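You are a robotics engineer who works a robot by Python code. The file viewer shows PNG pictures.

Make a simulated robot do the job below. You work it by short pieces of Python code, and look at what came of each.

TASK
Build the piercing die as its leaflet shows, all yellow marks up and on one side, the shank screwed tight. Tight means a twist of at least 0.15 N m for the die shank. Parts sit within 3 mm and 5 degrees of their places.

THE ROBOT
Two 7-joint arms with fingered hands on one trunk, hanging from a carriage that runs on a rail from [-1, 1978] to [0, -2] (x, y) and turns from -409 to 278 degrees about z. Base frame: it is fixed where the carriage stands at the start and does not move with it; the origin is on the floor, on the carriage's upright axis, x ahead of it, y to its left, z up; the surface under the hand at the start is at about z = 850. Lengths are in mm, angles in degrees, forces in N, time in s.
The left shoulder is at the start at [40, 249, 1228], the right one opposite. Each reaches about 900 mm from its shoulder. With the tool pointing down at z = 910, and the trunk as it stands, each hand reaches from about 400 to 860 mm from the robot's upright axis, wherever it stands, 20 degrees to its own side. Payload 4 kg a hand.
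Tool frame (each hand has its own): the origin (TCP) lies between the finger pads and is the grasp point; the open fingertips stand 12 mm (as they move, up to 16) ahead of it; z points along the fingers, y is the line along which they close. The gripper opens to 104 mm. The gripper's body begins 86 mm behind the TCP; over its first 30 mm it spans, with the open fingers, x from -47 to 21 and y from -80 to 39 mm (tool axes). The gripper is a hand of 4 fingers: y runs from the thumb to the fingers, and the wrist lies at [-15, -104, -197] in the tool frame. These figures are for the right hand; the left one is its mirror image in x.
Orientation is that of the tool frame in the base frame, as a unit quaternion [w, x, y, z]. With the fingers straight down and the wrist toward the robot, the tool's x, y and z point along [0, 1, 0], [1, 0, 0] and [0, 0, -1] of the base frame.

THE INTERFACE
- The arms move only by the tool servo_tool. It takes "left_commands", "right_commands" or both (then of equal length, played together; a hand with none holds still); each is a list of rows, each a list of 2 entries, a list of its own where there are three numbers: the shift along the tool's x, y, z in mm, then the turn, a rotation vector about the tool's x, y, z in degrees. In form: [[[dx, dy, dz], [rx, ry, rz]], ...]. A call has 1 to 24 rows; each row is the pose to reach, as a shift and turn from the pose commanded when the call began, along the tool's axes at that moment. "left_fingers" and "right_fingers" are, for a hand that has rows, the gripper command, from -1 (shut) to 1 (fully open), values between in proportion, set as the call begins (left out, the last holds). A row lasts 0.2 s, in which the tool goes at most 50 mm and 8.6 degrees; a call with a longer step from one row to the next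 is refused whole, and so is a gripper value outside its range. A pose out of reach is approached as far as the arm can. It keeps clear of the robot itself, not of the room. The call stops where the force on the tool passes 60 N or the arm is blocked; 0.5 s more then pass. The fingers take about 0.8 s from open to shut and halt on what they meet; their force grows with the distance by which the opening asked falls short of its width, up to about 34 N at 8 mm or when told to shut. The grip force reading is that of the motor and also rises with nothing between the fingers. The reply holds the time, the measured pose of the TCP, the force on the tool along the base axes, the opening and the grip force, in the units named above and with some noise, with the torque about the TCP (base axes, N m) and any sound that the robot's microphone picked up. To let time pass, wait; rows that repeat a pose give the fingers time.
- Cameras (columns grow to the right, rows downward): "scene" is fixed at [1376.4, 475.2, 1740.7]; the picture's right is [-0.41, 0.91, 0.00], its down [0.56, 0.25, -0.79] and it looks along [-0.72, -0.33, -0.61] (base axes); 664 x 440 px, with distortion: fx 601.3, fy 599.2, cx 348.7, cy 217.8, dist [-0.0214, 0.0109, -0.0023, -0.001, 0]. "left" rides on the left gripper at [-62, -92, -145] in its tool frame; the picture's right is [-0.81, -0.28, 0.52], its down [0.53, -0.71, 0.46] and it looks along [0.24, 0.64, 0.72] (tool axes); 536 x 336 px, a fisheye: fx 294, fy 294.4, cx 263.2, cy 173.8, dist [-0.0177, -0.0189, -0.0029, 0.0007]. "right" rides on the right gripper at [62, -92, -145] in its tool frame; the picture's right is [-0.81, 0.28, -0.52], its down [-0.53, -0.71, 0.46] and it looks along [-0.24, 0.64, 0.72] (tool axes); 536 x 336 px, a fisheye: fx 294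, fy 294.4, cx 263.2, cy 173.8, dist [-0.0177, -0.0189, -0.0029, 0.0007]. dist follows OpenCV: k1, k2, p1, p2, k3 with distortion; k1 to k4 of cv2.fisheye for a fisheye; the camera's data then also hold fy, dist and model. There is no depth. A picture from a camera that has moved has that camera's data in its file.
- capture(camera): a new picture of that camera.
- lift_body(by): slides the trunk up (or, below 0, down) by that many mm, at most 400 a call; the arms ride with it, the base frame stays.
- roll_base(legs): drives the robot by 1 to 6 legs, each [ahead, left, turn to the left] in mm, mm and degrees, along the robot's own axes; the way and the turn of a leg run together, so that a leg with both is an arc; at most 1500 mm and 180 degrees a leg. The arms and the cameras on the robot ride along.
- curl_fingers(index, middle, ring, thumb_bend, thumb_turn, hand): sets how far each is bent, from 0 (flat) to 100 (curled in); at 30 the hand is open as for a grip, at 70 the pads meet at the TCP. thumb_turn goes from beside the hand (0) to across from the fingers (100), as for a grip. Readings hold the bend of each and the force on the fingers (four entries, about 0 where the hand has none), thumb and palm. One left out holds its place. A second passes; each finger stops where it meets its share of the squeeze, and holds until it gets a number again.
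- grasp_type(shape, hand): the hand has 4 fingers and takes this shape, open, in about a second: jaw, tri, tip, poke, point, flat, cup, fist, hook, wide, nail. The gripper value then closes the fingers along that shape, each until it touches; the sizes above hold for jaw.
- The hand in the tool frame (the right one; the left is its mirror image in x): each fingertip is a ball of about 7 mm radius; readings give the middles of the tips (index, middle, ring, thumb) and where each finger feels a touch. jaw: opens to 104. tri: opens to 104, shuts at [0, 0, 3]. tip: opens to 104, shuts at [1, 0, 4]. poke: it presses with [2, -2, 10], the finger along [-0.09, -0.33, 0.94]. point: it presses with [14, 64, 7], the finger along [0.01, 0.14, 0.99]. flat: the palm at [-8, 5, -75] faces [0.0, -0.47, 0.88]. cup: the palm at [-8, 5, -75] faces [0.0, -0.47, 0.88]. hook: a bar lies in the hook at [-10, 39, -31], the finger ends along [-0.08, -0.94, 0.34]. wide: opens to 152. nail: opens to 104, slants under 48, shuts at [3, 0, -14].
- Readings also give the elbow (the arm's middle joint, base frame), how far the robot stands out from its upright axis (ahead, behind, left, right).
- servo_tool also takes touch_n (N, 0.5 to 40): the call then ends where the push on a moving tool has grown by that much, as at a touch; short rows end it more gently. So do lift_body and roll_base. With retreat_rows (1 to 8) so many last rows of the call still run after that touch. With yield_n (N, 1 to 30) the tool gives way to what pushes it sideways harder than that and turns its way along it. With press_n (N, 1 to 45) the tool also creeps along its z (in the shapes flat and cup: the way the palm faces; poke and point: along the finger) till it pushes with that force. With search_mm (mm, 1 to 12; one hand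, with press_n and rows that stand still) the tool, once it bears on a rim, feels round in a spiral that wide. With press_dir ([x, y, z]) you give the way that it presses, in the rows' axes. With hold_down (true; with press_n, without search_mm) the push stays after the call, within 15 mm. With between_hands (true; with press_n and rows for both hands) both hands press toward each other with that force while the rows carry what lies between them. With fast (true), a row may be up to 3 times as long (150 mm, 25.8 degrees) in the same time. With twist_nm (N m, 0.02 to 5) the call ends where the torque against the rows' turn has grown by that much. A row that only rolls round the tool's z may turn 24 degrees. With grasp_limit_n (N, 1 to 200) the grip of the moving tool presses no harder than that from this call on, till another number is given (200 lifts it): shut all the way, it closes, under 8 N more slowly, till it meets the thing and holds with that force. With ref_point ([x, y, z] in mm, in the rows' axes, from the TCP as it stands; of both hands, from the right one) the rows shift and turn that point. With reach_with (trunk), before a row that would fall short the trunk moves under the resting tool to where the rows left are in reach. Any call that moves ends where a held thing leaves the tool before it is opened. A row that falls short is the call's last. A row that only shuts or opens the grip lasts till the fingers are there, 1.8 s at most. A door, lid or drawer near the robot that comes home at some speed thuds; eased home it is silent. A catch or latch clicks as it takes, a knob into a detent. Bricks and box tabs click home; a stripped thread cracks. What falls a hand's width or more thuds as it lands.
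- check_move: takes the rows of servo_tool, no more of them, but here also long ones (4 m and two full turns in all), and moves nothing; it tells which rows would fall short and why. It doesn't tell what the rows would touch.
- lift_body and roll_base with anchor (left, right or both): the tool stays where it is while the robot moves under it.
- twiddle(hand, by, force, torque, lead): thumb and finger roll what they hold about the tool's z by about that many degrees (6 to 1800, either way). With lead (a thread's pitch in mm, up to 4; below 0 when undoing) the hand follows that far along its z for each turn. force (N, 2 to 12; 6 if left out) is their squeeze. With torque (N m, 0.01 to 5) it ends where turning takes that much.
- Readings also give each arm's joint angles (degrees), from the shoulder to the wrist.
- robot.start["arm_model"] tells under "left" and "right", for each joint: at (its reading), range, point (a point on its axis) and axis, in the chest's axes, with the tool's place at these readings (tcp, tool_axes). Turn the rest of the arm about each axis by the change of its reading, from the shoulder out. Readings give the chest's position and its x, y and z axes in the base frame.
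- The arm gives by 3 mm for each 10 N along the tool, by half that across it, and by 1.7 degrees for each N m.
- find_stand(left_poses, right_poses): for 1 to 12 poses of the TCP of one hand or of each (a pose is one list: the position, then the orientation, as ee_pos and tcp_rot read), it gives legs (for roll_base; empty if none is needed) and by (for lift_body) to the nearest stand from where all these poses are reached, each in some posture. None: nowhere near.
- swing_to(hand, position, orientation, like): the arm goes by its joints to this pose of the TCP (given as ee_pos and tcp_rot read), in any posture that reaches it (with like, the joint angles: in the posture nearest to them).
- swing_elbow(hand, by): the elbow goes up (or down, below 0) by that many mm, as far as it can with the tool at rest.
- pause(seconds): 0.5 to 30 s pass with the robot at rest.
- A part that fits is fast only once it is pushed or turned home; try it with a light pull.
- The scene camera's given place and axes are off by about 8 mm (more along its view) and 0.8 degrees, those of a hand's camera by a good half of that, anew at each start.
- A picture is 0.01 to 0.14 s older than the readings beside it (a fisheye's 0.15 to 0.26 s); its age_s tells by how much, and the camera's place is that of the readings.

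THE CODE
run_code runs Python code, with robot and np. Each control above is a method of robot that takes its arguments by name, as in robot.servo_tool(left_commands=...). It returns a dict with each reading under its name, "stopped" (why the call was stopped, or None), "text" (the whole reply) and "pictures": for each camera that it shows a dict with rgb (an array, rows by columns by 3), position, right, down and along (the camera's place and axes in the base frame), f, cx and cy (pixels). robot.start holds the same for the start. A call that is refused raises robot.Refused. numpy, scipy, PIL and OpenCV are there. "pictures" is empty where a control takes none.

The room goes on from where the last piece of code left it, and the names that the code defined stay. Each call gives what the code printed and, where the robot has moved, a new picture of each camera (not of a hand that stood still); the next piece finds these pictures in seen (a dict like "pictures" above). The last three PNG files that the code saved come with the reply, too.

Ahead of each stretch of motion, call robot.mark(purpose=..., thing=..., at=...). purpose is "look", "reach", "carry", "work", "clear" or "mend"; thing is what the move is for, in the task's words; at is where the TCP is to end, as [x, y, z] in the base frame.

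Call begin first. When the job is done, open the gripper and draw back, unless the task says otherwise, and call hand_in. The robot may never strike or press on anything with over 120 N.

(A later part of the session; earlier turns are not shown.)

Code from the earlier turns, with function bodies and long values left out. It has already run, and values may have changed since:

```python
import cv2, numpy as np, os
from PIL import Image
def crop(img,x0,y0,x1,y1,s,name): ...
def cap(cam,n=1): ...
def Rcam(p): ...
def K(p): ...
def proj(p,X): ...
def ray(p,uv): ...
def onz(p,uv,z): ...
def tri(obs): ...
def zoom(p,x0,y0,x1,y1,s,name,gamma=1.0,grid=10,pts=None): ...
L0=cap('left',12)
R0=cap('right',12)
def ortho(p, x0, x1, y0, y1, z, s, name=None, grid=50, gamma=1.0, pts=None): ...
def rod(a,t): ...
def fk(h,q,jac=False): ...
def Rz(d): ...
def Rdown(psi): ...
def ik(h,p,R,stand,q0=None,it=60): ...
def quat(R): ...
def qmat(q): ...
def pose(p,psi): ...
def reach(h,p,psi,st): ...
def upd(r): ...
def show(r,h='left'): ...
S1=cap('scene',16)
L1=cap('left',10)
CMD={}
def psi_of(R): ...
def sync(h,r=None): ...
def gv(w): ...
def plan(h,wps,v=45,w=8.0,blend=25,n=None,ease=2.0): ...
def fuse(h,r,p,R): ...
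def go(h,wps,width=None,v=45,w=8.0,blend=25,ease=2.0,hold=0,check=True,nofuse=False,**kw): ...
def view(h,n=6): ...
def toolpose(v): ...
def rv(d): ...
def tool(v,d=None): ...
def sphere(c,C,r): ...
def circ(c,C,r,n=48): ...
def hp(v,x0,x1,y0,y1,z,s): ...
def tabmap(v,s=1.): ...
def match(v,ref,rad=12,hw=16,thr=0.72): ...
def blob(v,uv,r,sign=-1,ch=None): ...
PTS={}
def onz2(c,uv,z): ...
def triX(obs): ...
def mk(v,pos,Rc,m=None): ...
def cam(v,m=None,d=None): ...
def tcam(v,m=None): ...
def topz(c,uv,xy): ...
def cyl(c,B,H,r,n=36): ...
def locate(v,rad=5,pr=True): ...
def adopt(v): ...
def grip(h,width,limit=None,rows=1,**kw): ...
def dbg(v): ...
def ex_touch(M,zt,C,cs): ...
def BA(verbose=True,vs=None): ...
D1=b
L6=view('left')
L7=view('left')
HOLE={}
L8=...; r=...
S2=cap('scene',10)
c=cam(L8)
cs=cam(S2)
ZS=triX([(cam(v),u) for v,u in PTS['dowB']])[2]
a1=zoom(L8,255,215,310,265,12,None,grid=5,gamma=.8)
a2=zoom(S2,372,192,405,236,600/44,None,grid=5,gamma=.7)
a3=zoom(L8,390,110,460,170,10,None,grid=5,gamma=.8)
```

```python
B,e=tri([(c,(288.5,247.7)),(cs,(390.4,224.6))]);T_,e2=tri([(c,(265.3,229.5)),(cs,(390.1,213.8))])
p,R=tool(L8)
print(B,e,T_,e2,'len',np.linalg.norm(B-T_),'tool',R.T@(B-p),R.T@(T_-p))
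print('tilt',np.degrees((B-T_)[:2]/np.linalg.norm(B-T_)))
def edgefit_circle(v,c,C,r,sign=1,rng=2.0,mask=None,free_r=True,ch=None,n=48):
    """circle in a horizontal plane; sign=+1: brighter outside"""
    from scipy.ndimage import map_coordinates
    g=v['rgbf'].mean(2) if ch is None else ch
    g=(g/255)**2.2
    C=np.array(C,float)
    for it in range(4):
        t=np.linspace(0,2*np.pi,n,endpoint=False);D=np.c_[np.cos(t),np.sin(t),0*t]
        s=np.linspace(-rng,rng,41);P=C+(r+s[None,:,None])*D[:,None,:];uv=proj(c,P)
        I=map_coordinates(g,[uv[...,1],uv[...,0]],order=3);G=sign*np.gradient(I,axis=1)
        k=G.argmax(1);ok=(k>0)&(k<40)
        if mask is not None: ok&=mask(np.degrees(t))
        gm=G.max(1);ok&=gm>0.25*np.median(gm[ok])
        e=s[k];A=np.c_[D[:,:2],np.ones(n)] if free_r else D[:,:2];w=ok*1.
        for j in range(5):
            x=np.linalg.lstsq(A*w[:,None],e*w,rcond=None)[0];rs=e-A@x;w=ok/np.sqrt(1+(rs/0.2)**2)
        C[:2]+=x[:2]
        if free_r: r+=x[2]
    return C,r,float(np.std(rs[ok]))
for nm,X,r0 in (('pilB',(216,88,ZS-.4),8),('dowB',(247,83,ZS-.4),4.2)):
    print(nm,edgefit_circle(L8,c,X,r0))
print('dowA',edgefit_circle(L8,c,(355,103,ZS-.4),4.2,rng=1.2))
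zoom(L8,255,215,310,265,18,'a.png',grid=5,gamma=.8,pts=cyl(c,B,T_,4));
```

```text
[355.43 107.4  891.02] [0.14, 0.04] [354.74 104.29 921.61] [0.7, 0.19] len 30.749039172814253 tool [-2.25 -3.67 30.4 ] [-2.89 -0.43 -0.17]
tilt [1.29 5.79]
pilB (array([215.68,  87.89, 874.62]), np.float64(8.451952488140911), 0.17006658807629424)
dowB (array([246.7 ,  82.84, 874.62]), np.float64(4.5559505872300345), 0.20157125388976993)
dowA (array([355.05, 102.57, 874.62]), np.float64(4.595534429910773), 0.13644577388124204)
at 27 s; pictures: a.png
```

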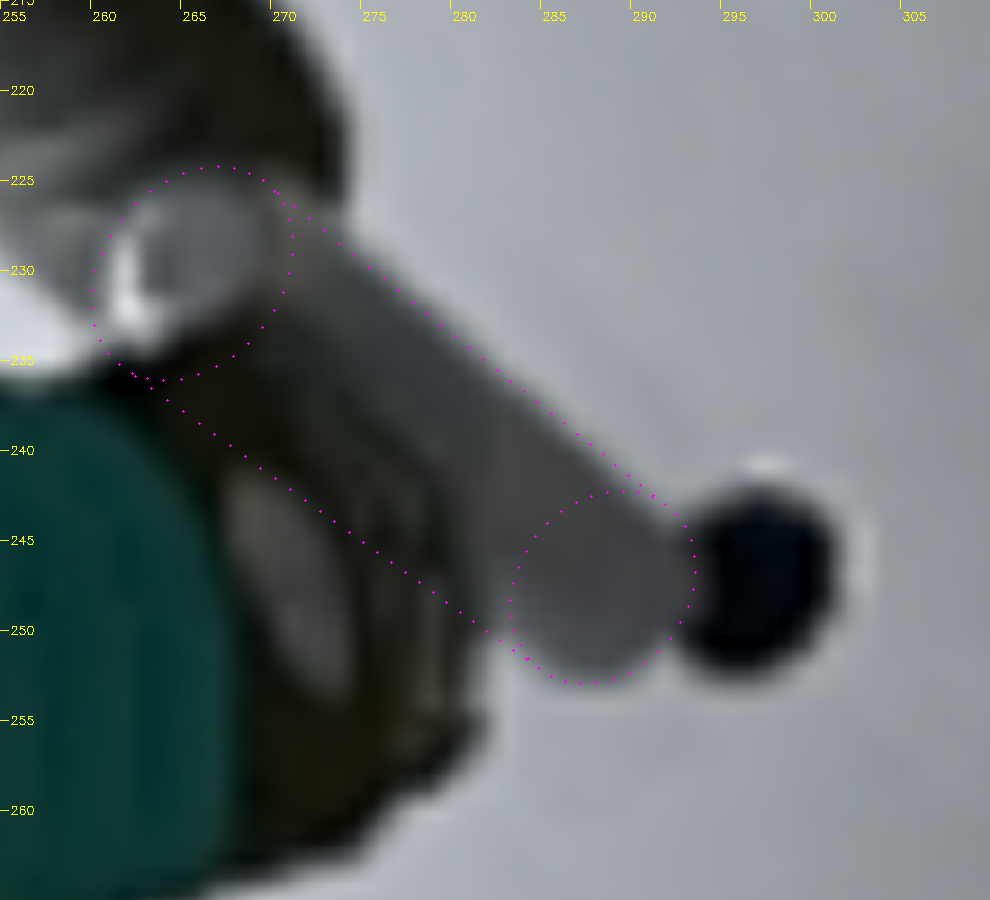

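```python
def upright(Bt,Tt,psi,target,frac=1.0):
    """tool pose that puts the held thing's axis (tool frame Bt->Tt) plumb with its bottom at target"""
    R=Rdown(psi);a=R@(np.array(Tt)-Bt);a/=np.linalg.norm(a)
    w=np.cross(a,[0,0,1.]);s=np.linalg.norm(w)
    if s>1e-9: R=rod(w/s,frac*np.arcsin(s))@R
    return np.array(target,float)-R@Bt,R
def adopt(v):
    p,R=tool(v);CMD[v['h']]['p']=p.copy();CMD[v['h']]['R']=R.copy();CMD[v['h']]['n']=5
Bt,Tt=R.T@(B-p),R.T@(T_-p)
HA=np.array([355.05,102.6,875.4]);HB=np.array([246.7,82.85,875.4])
adopt(L8)
pt,Rt=upright(Bt,Tt,-90,HA+[0,0,3.5],0.9)
r=go('left',[(pt,Rt)],v=8,w=3,hold=2,nofuse=True)
print(r['left_fingertips'],r.get('left_touch'),r['left_finger forces'])
L9=view('left');locate(L9);dbg(L9);S3=cap('scene',10)
p,R=tool(L9);c=cam(L9);cs=cam(S3);print(p+R@Bt,p+R@Tt)
a1=zoom(L9,255,215,310,265,12,None,grid=5,gamma=.8,pts=np.vstack([cyl(c,p+R@Bt,p+R@Tt,4),circ(c,HA,5)]))
a2=zoom(S3,372,196,405,240,600/44,None,grid=5,gamma=.7,pts=np.vstack([cyl(cs,p+R@Bt,p+R@Tt,4,12)]))
Image.fromarray(np.hstack([a1,a2[:600]])).save('a.png')
```

```text
t=27.9 stop: None | left [355.8 100.7 909.6] psi -90.1 zax [-1.38 -5.04] F [-0.5, -0.1, 0.9] T [-0.04, 0.04, -0.01] w 3.5 g 4.9
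[[-1.9, 7.6, 3.2], [9.3, -3.0, -56.9], [25.2, -4.4, -64.0], [0.6, -10.8, 2.7]] [[-2.6, 2.0, 4.5], None, None, [-2.3, -4.5, 3.9]] [3.4, 0.0, 0.1, 0.1, 3.5, 0.0]
locate n 67 d [1.67 0.42 0.65 0.01 0.   0.03] sd [0.19 0.18 0.18] tool [358.15 100.81 909.87] cmd [357.87 101.83 909.47]
left ee [355.8, 100.7, 909.6] cam [357.12 100.38 908.57] fk [357.25 100.75 910.  ] BA [358.15 100.81 909.87]
[355.17 101.72 879.32] [355.27 101.25 910.07]
at 28 s; pictures: scene, left, a.png
```

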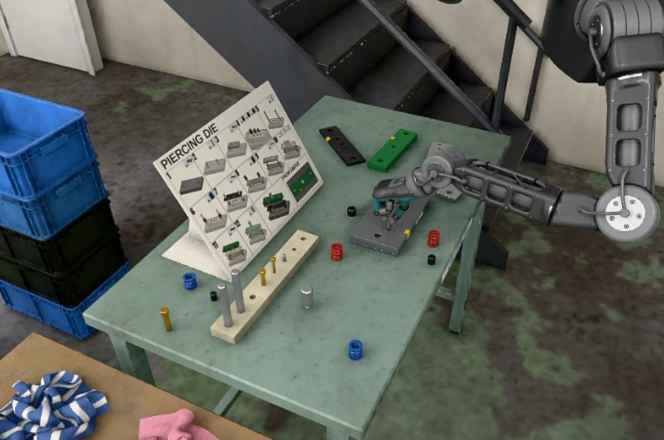

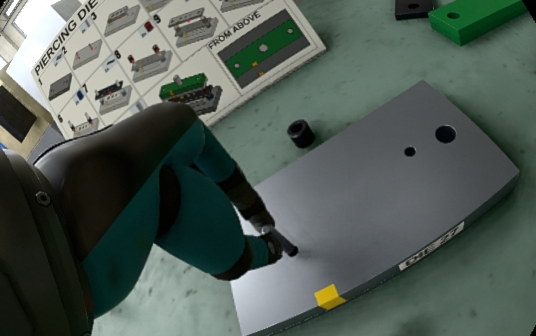

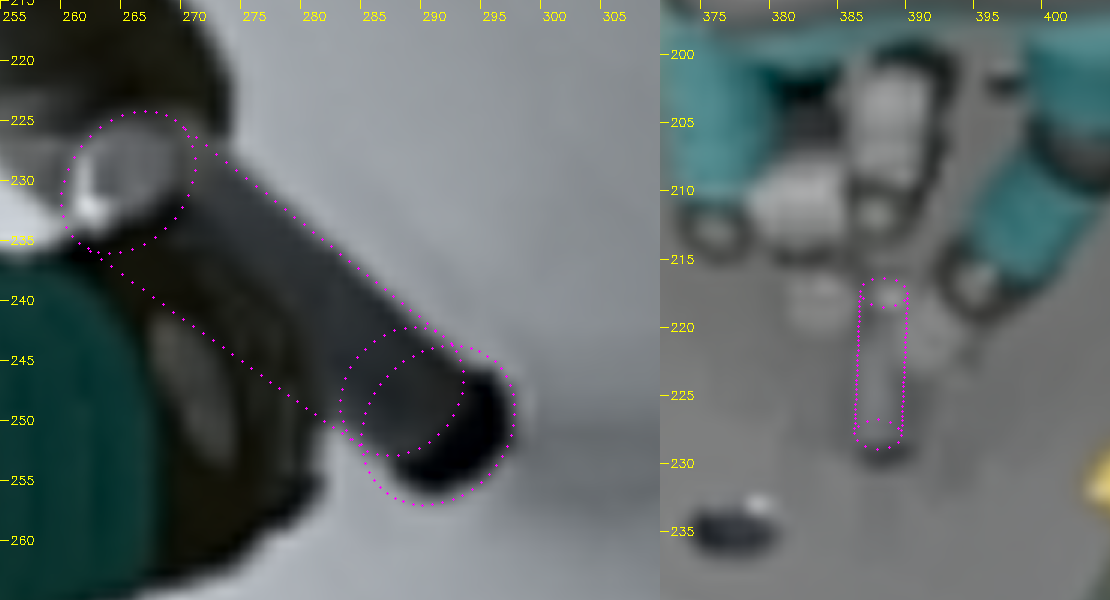

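```python
adopt(L9)
p,R=tool(L9);d=HA-(p+R@Bt);d[2]=0
r=go('left',[(p+d+[0,0,-2],R),(p+d+[0,0,-20],R)],v=3,blend=1,touch_n=3,nofuse=True,hold=1)
print(r['left_fingertips'],r.get('left_touch'),r['left_finger forces'])
L10=view('left');locate(L10);dbg(L10)
p,R=tool(L10);c=cam(L10);print(p+R@Bt,p+R@Tt)
zoom(L10,245,205,310,265,14,'a.png',grid=5,gamma=.7,pts=np.vstack([cyl(c,p+R@Bt,p+R@Tt,4),circ(c,HA,5)]));
```

```text
t=29.8 stop: stopped in row 7 (left hand): the force on the tool changed by as much as was asked; the commanded pose now lies on the row's line, as far along as the tool got | left [360.3 101.  897.7] psi -90.1 zax [-1.15 -5.26] F [3.2, -1.0, 1.1] T [0.03, 0.02, 0.02] w 0.0 g 7.0
[[-2.0, 2.1, 2.9], [8.6, -1.5, -58.1], [24.8, -4.2, -65.3], [1.5, -6.2, 1.4]] [[-3.2, -1.4, 2.6], None, None, None] [4.3, 0.0, 0.0, 0.0, 0.0, 0.0]
locate n 61 d [ 0.75  0.53 -0.57  0.05  0.05  0.06] sd [0.21 0.22 0.21] tool [360.67 101.81 897.56] cmd [360.3 101.  897.7]
left ee [360.3, 101.0, 897.7] cam [359.49 101.55 898.53] fk [359.19 100.88 898.39] BA [360.67 101.81 897.56]
[357.79 102.69 867.  ] [357.79 102.25 897.75]
at 30 s; pictures: scene, left, a.png
```

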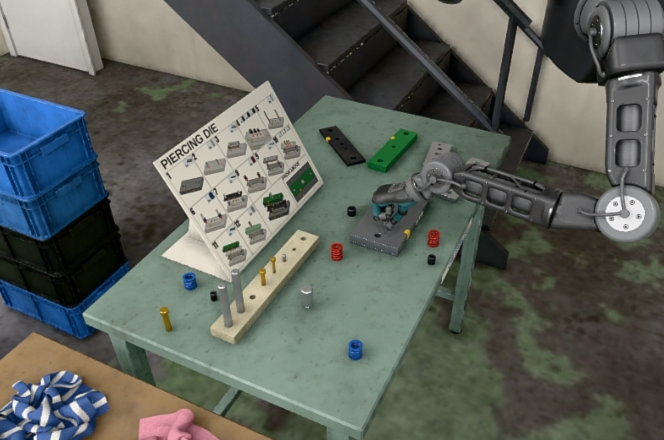

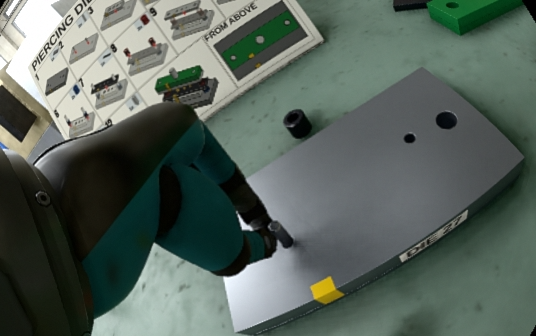

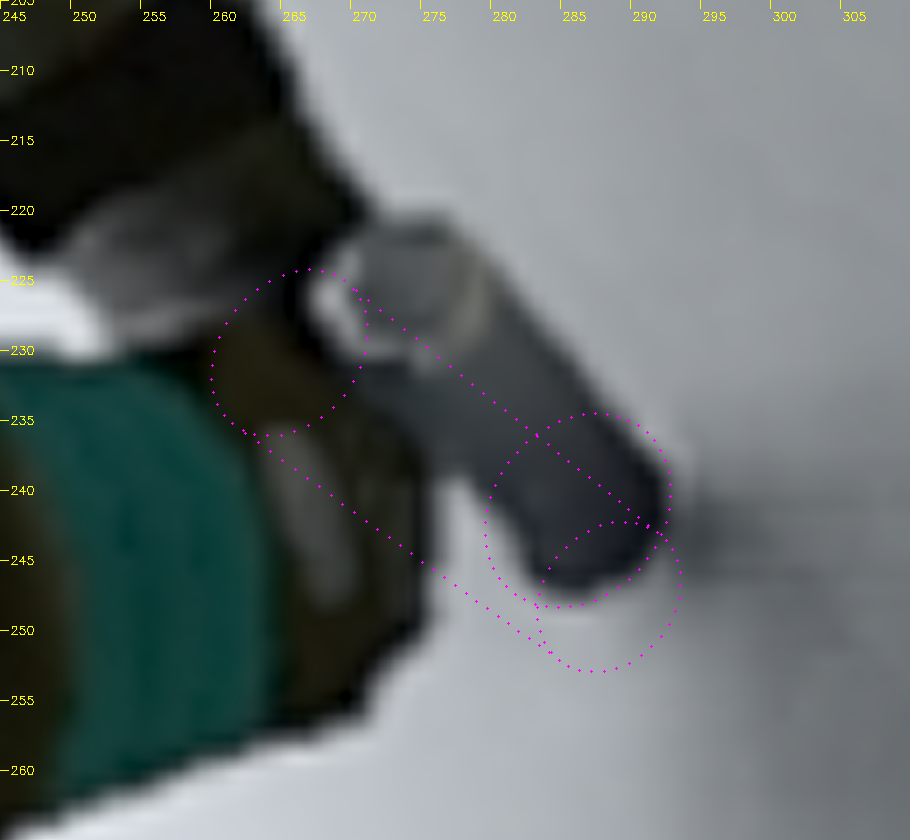

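```python
robot.mark(purpose='clear',thing='first dowel',at=[362,102,915])
CMD['left']['R']=R
p=CMD['left']['p']
r=go('left',[(p+[2,0,0],R),(p+[3,0,18],R)],width=34,v=5,blend=1,nofuse=True,hold=1,grasp_limit_n=200)
L11=view('left');locate(L11);dbg(L11);S3=cap('scene',10)
c=cam(L11);cs=cam(S3)
a1=zoom(L11,255,205,320,265,10,None,grid=5,gamma=.8,pts=np.vstack([cyl(c,HA,15.5,4)]))
a2=zoom(S3,372,196,405,240,600/44,None,grid=5,gamma=.7,pts=np.vstack([cyl(cs,HA,15.5,4,12)]))
Image.fromarray(np.hstack([a1,a2[:600]])).save('a.png')
```

```text
t=31.4 stop: None | left [360.6 103.7 916. ] psi -90.2 zax [-1.16 -5.15] F [0.4, 0.1, 0.2] T [-0.05, -0.01, 0.01] w 32.7 g 0.1
locate n 71 d [ 0.98 -0.41 -0.01  0.03  0.01  0.08] sd [0.21 0.18 0.17] tool [361.42 102.09 915.53] cmd [363.3 101.  915.7]
left ee [360.6, 103.7, 916.0] cam [360.39 101.3  915.12] fk [361.28 101.61 916.5 ] BA [361.42 102.09 915.53]
at 31 s; pictures: scene, left, a.png
```

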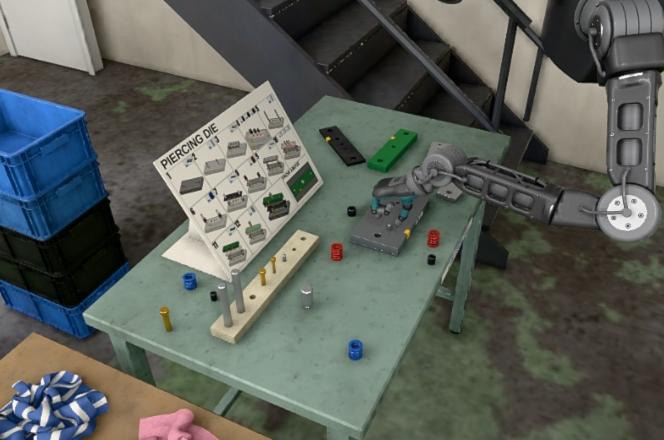

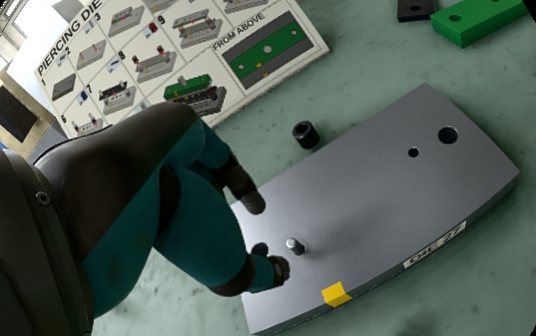

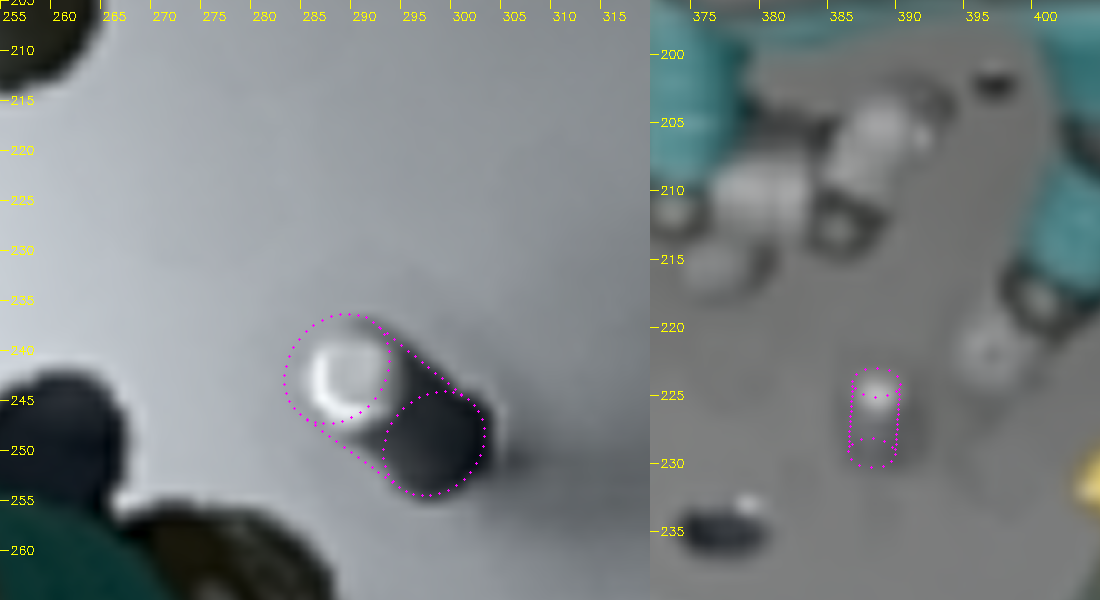

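```python
cs=cam(S1);c0=cam(L0);c1=cam(L1);cr=cam(R0)
ZR=872.2;ZB=850.5
OBJ={}
def standing(nm,zb,ub,ut,ub0=None,ut0=None):
    b=onz(cs,ub,zb);t=topz(cs,ut,b);s='%s base %s top %.1f'%(nm,b,t[2])
    if ut0 is not None: s+=' tri-top %s %s'%tri([(cs,ut),(c0,ut0)])
    print(s)
a1=zoom(S1,150,255,330,345,7,'a.png',grid=5)
a2=zoom(L0,425,45,536,230,7,'b.png',grid=5)
print(r['left_joint angles'])
```

```text
[-6.2, 43.4, -25.7, 117.8, 25.3, -48.0, 15.8]
at 31 s; pictures: a.png, b.png
```

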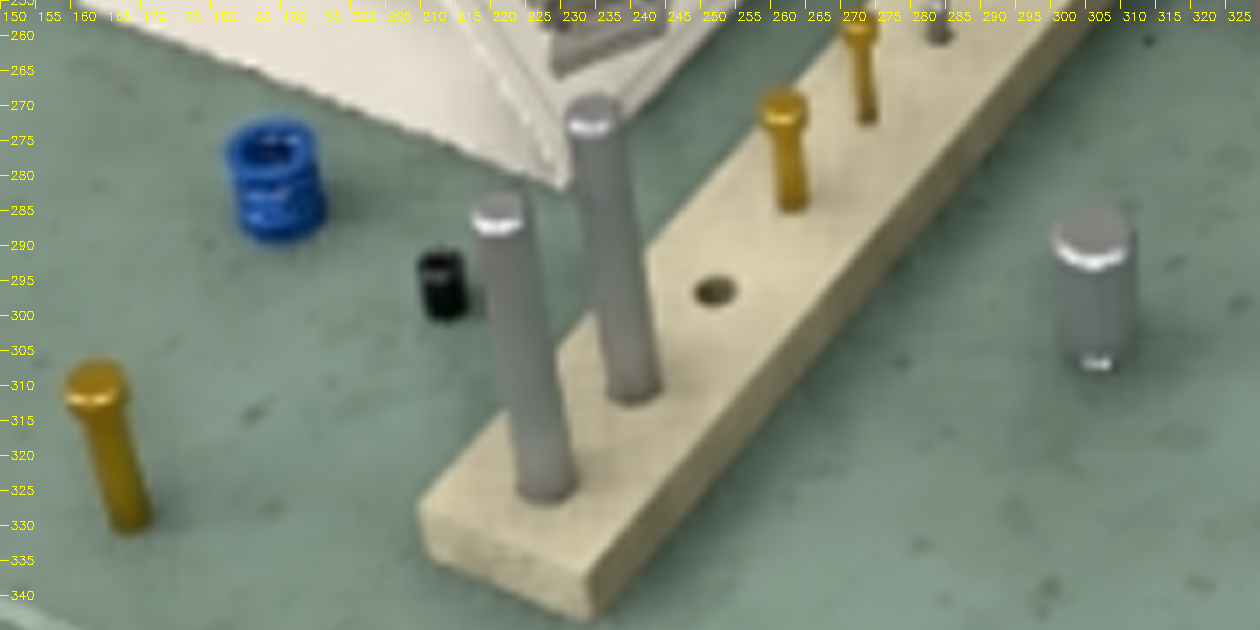

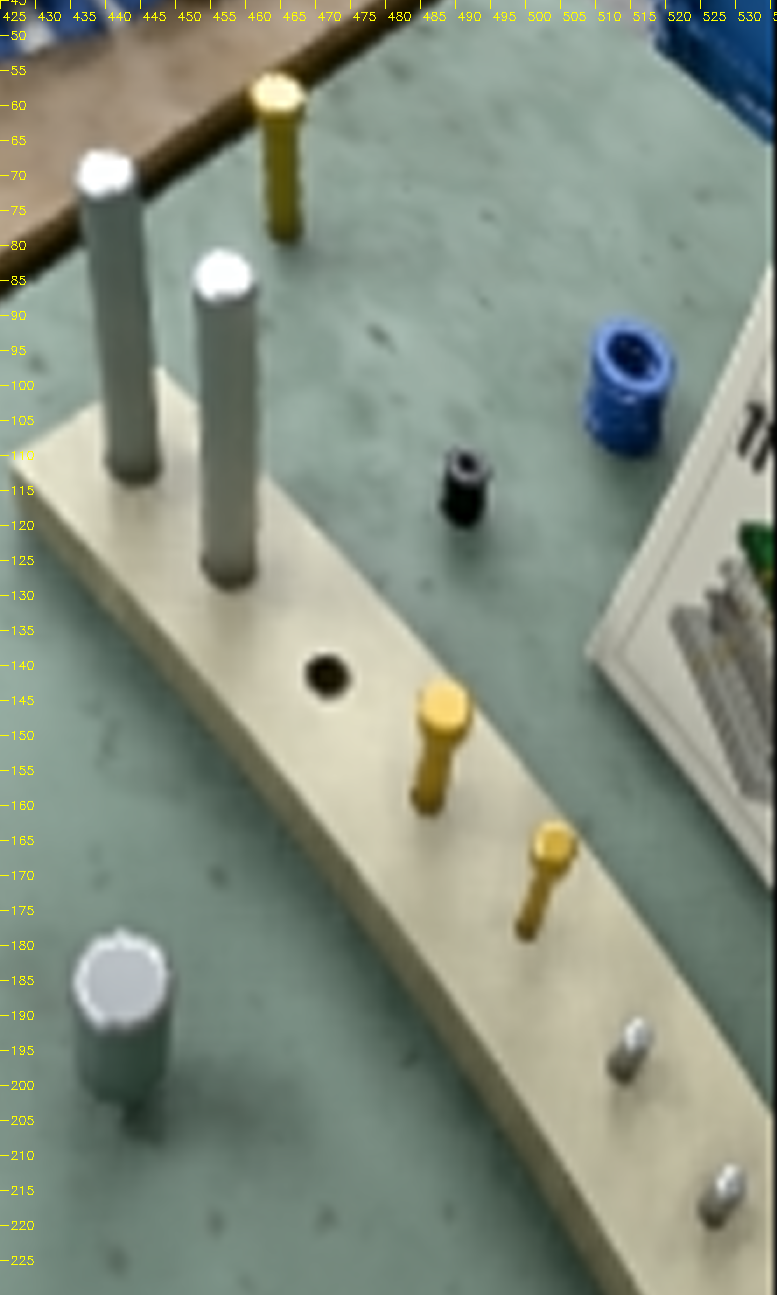

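```python
tops={'pil1':((234.7,271),(457,84)),'pil2':((221.2,285),(440.2,69.3)),'punchL':((163.8,309.2),(464.7,58)),'punchM':((261.9,269.7),(488.4,145.2)),'punchS':((272.6,258),(504.2,165)),
 'shank':((305.9,288.2),(442.4,184.8)),'btnS':((212.8,292.8),(491.7,111.2)),'blue2':((188.8,276.4),(515.3,95.8)),'dowel2':((283.3,254.6),(516,192.7))}
for k,(a,b) in tops.items():
    OBJ[k],e=tri([(cs,a),(c0,b)]);print(k,OBJ[k],e)
print('bases',onz(cs,(168.4,329.2),ZB),onz(c0,(465.6,77.6),ZB),onz(cs,(213.7,298.8),ZB),onz(cs,(190.2,284.6),ZB))
D2=onz(c0,(513.9,197.3),ZR);print(D2,onz(cs,(283.9,260.1),ZR))
robot.mark(purpose='reach',thing='second dowel',at=[551,-65,887])
adopt(L11)
r=go('left',[((375,90,945),-92),((540,-55,950),-110),((550.7,-64.8,905),-110)],v=45,width=26,hold=2,nofuse=True)
print(r['left_fingertips'],r.get('left_touch'))
L12=view('left');locate(L12);dbg(L12)
zoom(L12,220,190,330,280,10,'a.png',gamma=0.8,grid=5,pts=np.vstack([cyl(cam(L12),(551,-64.8,ZR),15.5,4)]));
```

```text
pil1 [718.82 -68.22 979.7 ] [0.14, 0.16]
pil2 [761.08 -69.72 979.27] [0.09, 0.1]
punchL [ 807.61 -180.33  908.8 ] [0.18, 0.15]
punchM [635.32 -65.72 914.08] [0.11, 0.13]
punchS [593.26 -65.41 912.65] [0.12, 0.16]
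shank [634.55  36.37 903.14] [0.17, 0.23]
btnS [ 699.96 -148.93  869.71] [0.2, 0.2]
blue2 [ 688.08 -216.7   878.4 ] [0.11, 0.11]
dowel2 [551.18 -64.94 888.55] [0.09, 0.12]
bases [ 807.72 -181.89  850.5 ] [ 809.32 -182.21  850.5 ] [ 699.18 -149.89  850.5 ] [ 685.68 -219.98  850.5 ]
[550.51 -64.46 872.2 ] [550.78 -64.98 872.2 ]
t=33.7 stop: None | left [548.7 -63.9 905.1] psi -109.8 zax [-0.08 -0.45] F [0.5, -0.2, 0.0] T [-0.04, 0.02, -0.02] w 22.6 g 0.1
[[0.1, 18.6, 4.1], [8.0, -3.8, -47.4], [25.2, -7.0, -55.3], [0.6, -21.0, 2.6]] None
locate n 52 d [ 0.44 -0.37  0.97  0.05  0.07 -0.02] sd [0.17 0.17 0.16] tool [549.68 -64.49 907.07] cmd [550.7 -64.8 905. ]
left ee [548.7, -63.9, 905.1] cam [549.79 -64.23 907.01] fk [549.42 -65.01 907.36] BA [549.68 -64.49 907.07]
at 34 s; pictures: scene, left, a.png
```

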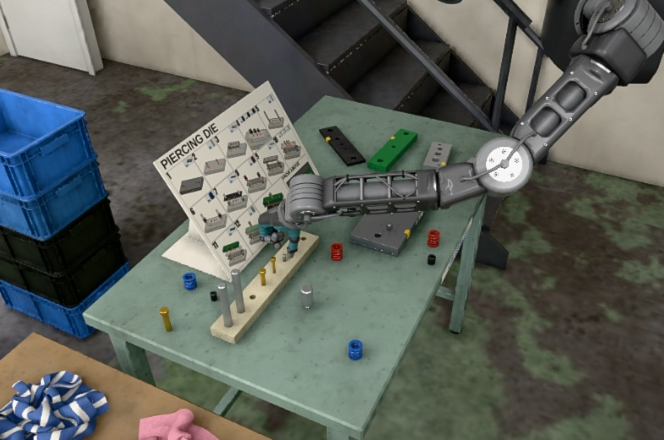

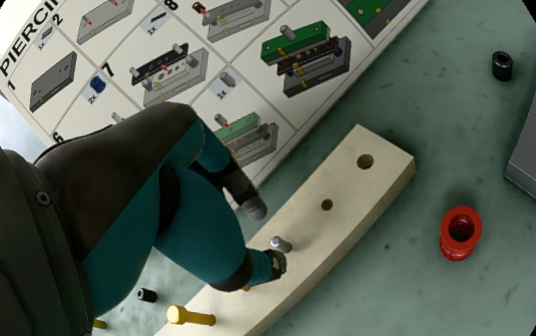

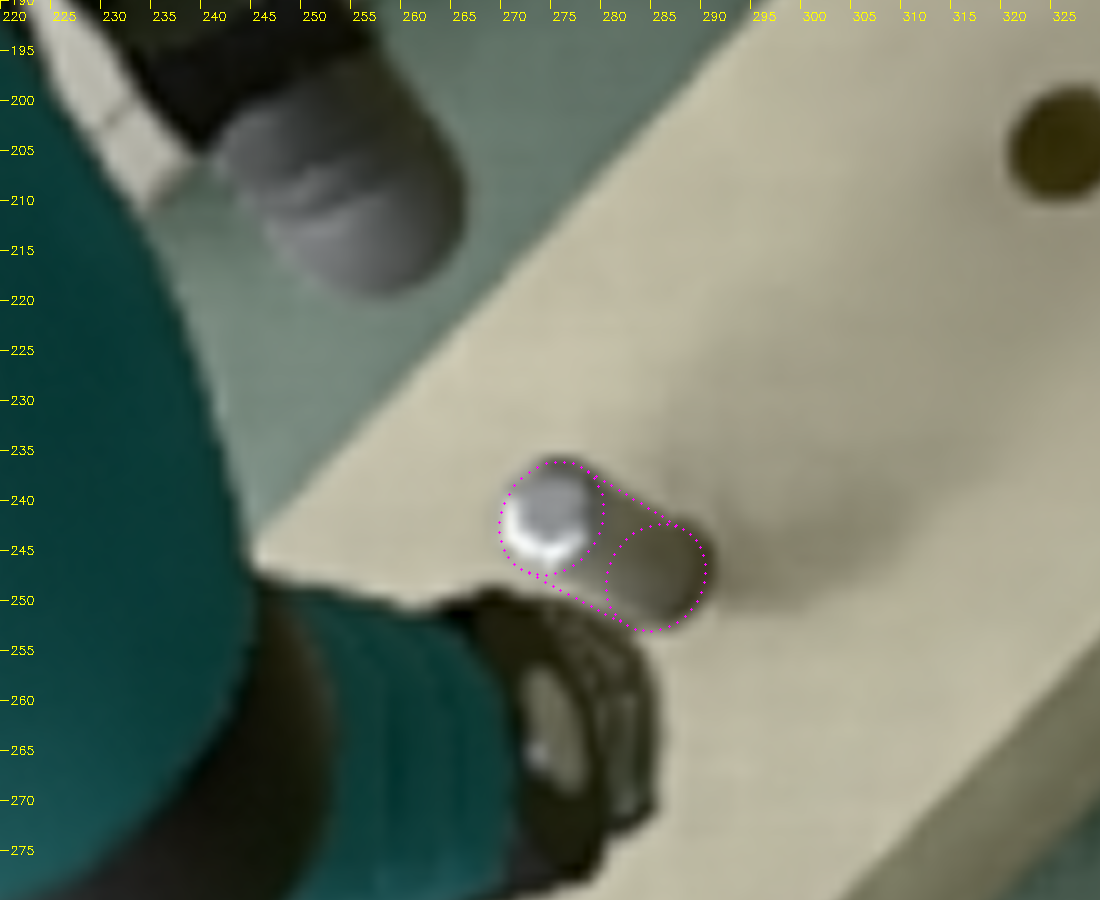

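```python
D2=np.array([550.8,-64.85,ZR]);Rg=Rdown(-110)
adopt(L12)
tp=D2-Rg@[0.4,-1.3,0];tp[2]=ZR+14.3
r=go('left',[(tp,Rg)],v=9,hold=1,nofuse=True)
L13=view('left');locate(L13);dbg(L13)
p,R=tool(L13);e=R.T@(D2-p);print('dowel in tool',e)
if not r['stopped'] and abs(e[0]-0.4)<0.7:
    r=grip('left',None,limit=10);print(r.get('left_touch'))
    L13=view('left');locate(L13)
zoom(L13,230,195,310,265,14,'a.png',gamma=0.7,grid=5,pts=np.vstack([cyl(cam(L13),D2,15.5,4)]));
```

```text
t=35.3 stop: None | left [550.5 -67.7 885.2] psi -110.4 zax [0.4  0.28] F [-0.1, 0.1, -0.1] T [0.01, -0.01, 0.02] w 22.6 g 0.0
locate n 41 d [-0.23  0.72  0.82  0.03  0.05 -0.02] sd [0.19 0.21 0.32] tool [550.65 -66.26 886.06] cmd [549.98 -65.93 886.5 ]
left ee [550.5, -67.7, 885.2] cam [551.3  -66.36 885.37] fk [550.81 -66.64 886.49] BA [550.65 -66.26 886.06]
dowel in tool [-0.38 -1.29 13.87]
at 35 s; pictures: scene, left, a.png
```

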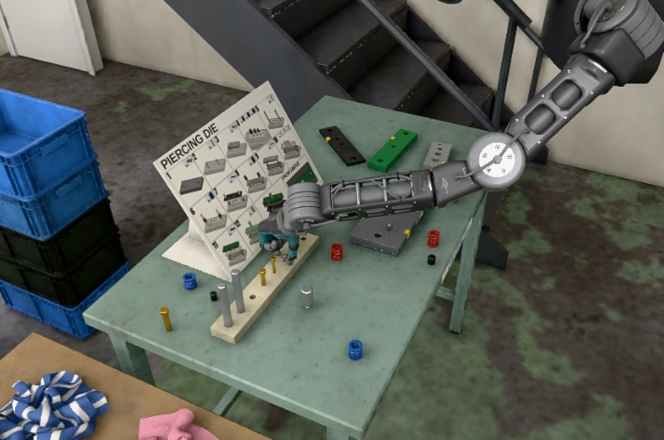

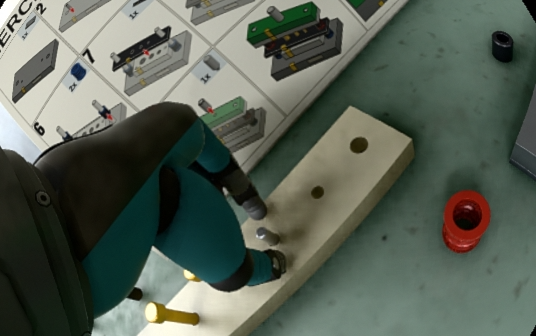

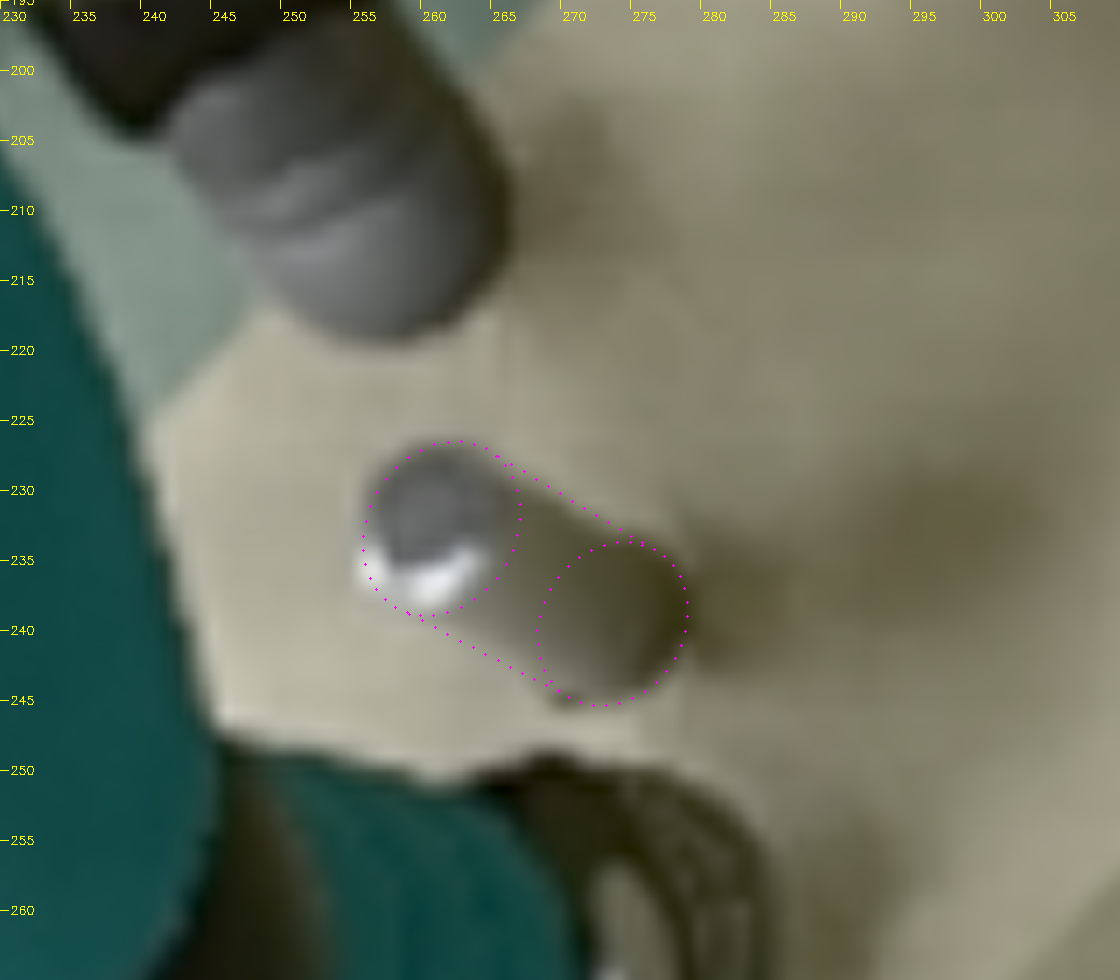

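```python
def closeon(h,d,limit,rows=6,width=None):
    r=upd(robot.servo_tool(**{h+'_commands':[[[float(x) for x in d],[0,0,0]]]*rows,h+'_fingers':-1. if width is None else gv(width),'grasp_limit_n':limit}))
    if r['stopped']: sync(h,r)
    else: CMD[h]['p']=CMD[h]['p']+CMD[h]['R']@np.array(d,float)
    show(r,h);print('  tips',r[h+'_fingertips'],'ff',r[h+'_finger forces'],'touch',r.get(h+'_touch'));return r
adopt(L13)
r=closeon('left',[-0.9,0,0],10)
L14=view('left');locate(L14);p,R=tool(L14);print(R.T@(D2-p))
zoom(L14,230,195,310,265,14,'a.png',gamma=0.7,grid=5,pts=np.vstack([cyl(cam(L14),D2,15.5,4)]));
```

```text
t=37.7 stop: None | left [545.6 -64.9 884. ] psi -110.4 zax [0.08 0.45] F [-4.9, 3.0, -0.1] T [0.02, 0.05, -0.03] w 0.9 g 9.7
  tips [[-2.0, 1.2, 3.3], [7.6, -2.9, -58.4], [25.1, -4.9, -66.2], [0.1, -6.0, 2.1]] ff [0.1, 0.0, 0.1, 0.0, 0.0, 0.0] touch None
locate n 41 d [ 0.25 -0.09 -0.07  0.04 -0.01  0.01] sd [0.22 0.23 0.34] tool [546.12 -64.78 884.67] cmd [549.8  -65.95 886.06]
[ 4.46 -1.47 12.46]
at 38 s; pictures: scene, left, a.png
```

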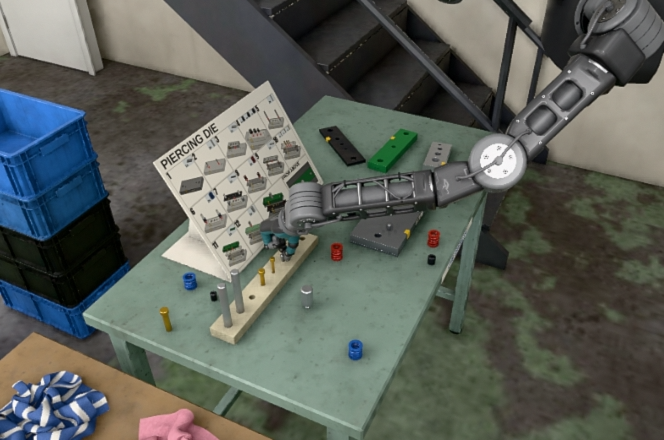

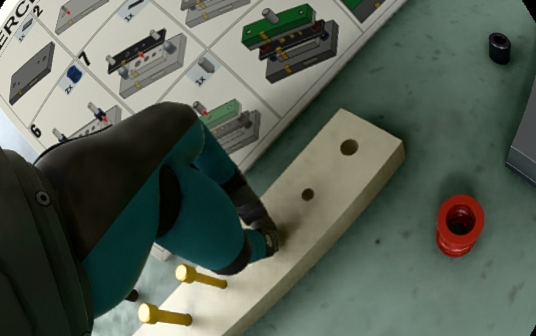

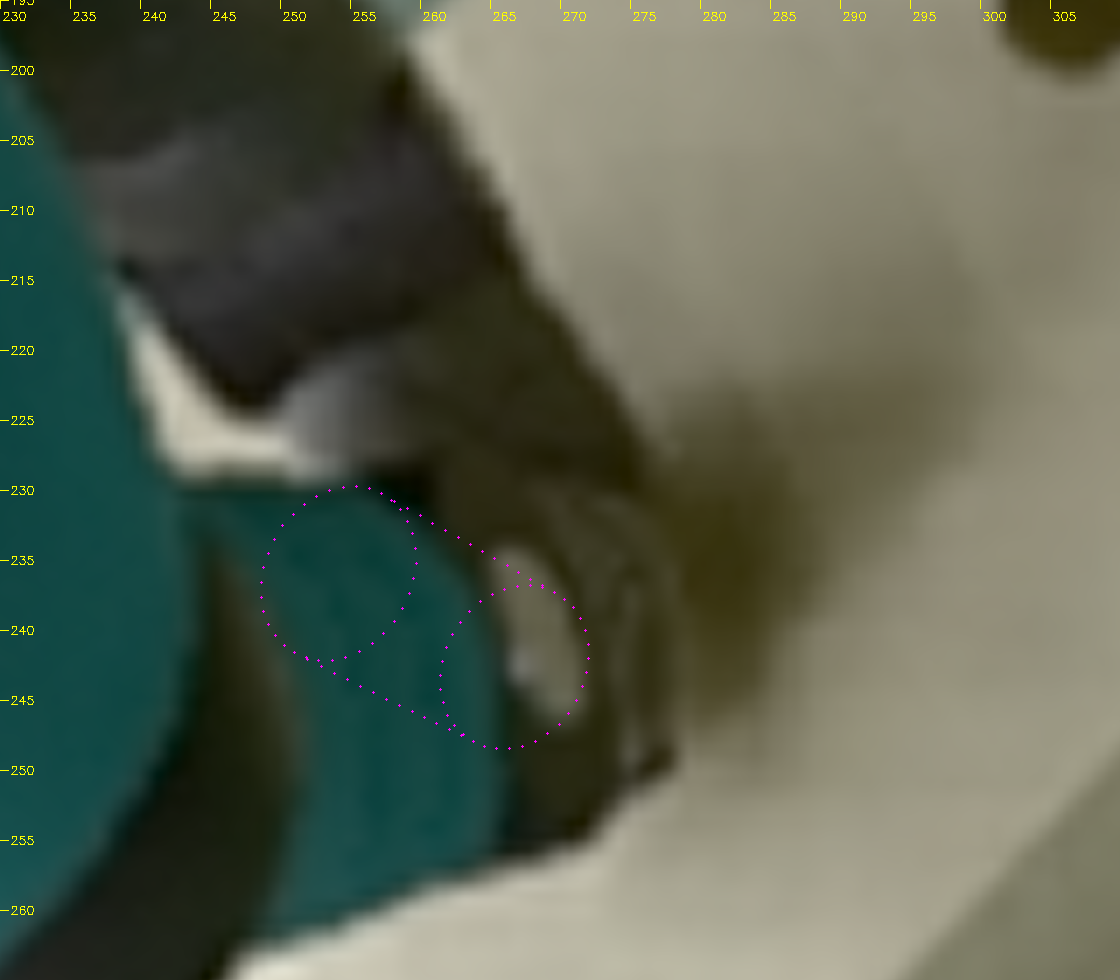

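```python
robot.mark(purpose='mend',thing='second dowel',at=[551.3,-66.5,886.5])
r=upd(robot.servo_tool(left_commands=[[[0,0,0],[0,0,0]],[[0,0,0],[0,0,0]],[[0.8,0,-.3],[0,0,0]],[[1.6,0,-.6],[0,0,0]],[[1.6,0,-.6],[0,0,0]],[[1.6,0,-.6],[0,0,0]]],left_fingers=gv(20),grasp_limit_n=200));show(r)
print(r['left_fingertips'])
L15=view('left');locate(L15);dbg(L15);p,R=tool(L15);print(R.T@(D2-p))
zoom(L15,230,195,310,265,14,'a.png',gamma=0.7,grid=5,pts=np.vstack([cyl(cam(L15),D2,15.5,4)]+[sphere(tcam(L15),C,6.3) for C in r['left_fingertips']]));
```

```text
t=40.5 stop: None | left [551.9 -66.2 886.3] psi -110.4 zax [0.08 0.45] F [0.8, 0.4, -1.1] T [0.02, -0.02, 0.02] w 21.9 g 0.1
[[0.1, 17.5, 4.5], [9.2, -3.8, -47.0], [25.1, -6.4, -55.5], [-0.4, -18.0, 3.4]]
locate n 40 d [-0.55 -0.14  0.38  0.02  0.02  0.01] sd [0.2  0.22 0.33] tool [551.32 -66.56 886.86] cmd [549.8  -65.95 886.06]
left ee [551.9, -66.2, 886.3] cam [552.1  -66.62 886.7 ] fk [549.98 -66.66 885.03] BA [551.32 -66.56 886.86]
[-1.03 -1.32 14.67]
at 41 s; pictures: scene, left, a.png
```

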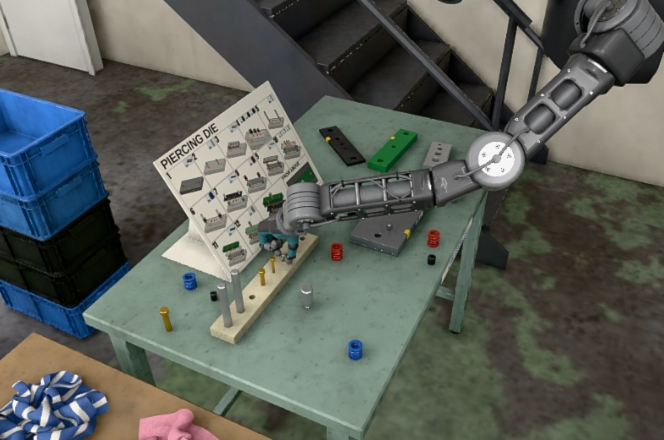

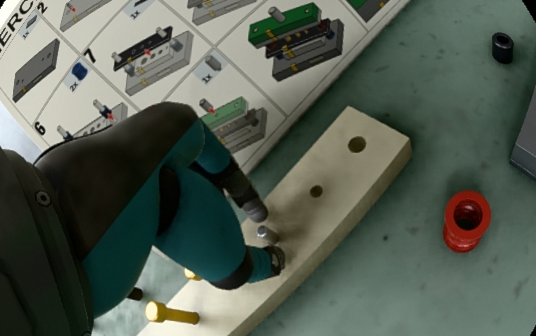

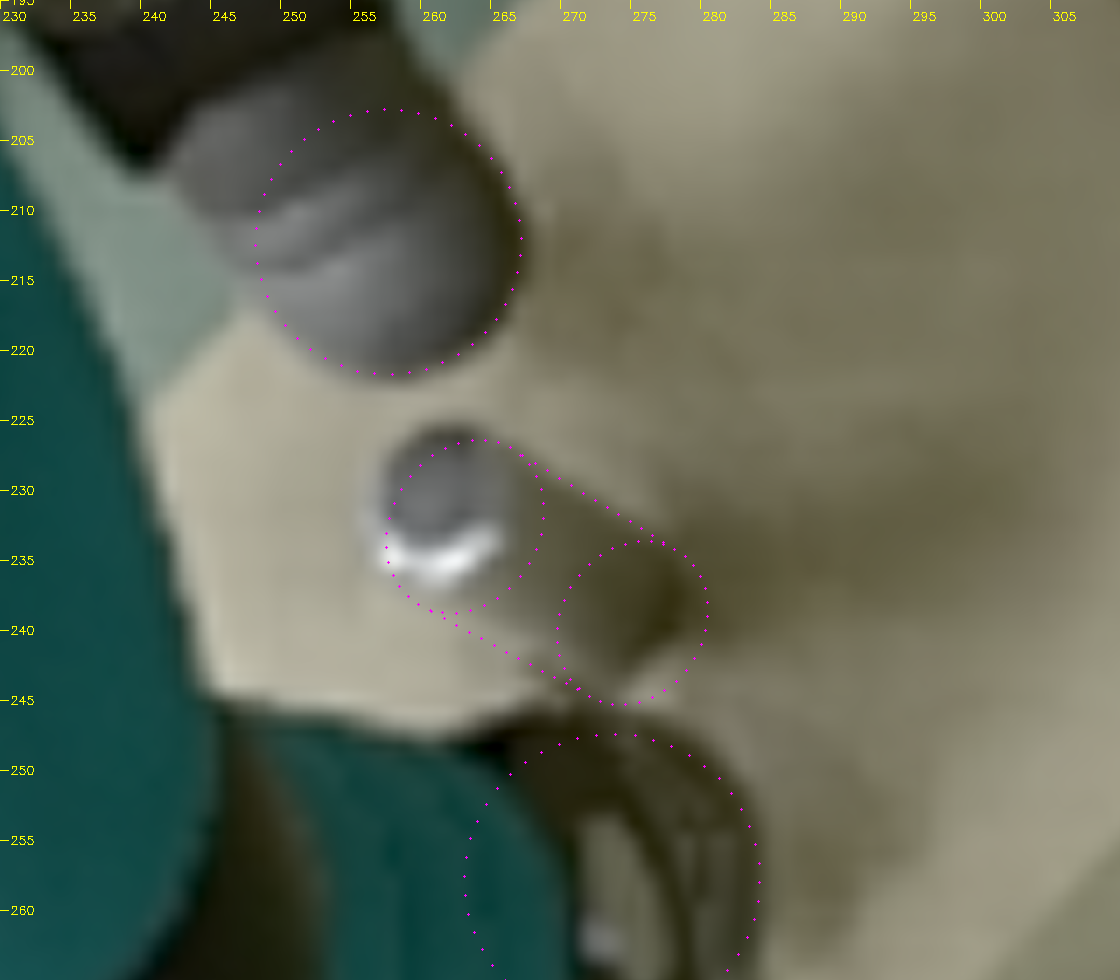

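```python
for v,u in ((L6,(262.3,229.8)),(L13,(261.2,232.2)),(L15,(261.6,231.0)),(L7,(263.2,229.8))):
    p,R=tool(v);X=onz(cam(v),u,888.3);print(X,R.T@(X-p))
for v in (L12,L13,L15):
    print(edgefit_circle(v,cam(v),(466.7,-62.8,ZR),6.2),edgefit_circle(v,cam(v),(508.8,-63.9,ZR),4.5))
```

```text
[508.43 -63.77 888.3 ] [-1.4   0.23 -1.42]
[550.61 -64.82 888.3 ] [-0.53 -1.36 -2.23]
[550.75 -66.07 888.3 ] [-0.71 -0.27 -1.44]
[507.78 -63.81 888.3 ] [-2.29 -0.58 -2.2 ]
(array([466.66, -62.93, 872.2 ]), np.float64(6.6612534281772176), 0.1463480368208148) (array([508.59, -63.8 , 872.2 ]), np.float64(4.7042976696882715), 0.09228446420463295)
(array([466.79, -63.27, 872.2 ]), np.float64(6.650797595163033), 0.15569538396978794) (array([508.9 , -64.19, 872.2 ]), np.float64(4.6821778916201), 0.14042993035160267)
(array([467.26, -65.58, 872.2 ]), np.float64(6.6855225247563), 0.14696063783712995) (array([509.37, -66.21, 872.2 ]), np.float64(4.656964062161124), 0.12635413330025905)
at 41 s; pictures: none, as the robot has not moved
```

```python
adopt(L15)
r=grip('left',None,limit=7);print(r.get('left_touch'))
L16=view('left');locate(L16)
zoom(L16,230,195,310,265,14,'a.png',gamma=0.7,grid=5);
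```

```text
t=42.0 stop: None | left [552.  -66.1 886.2] psi -110.4 zax [0.08 0.45] F [-0.6, -0.6, 0.8] T [0.0, -0.01, -0.01] w 3.7 g 7.0
  tips [[-2.7, 8.4, 4.7], [8.5, -2.9, -51.8], [25.3, -6.8, -60.2], [-0.2, -9.2, 3.1]] ff [6.2, 0.0, 0.0, 0.1, 5.9, 0.0]
[[-1.8, 3.4, 4.0], None, None, [0.3, -3.7, 3.2]]
locate n 42 d [-0.66 -0.03  0.06  0.03  0.02  0.02] sd [0.19 0.22 0.32] tool [551.31 -66.4  886.44] cmd [551.32 -66.56 886.86]
at 42 s; pictures: scene, left, a.png
```

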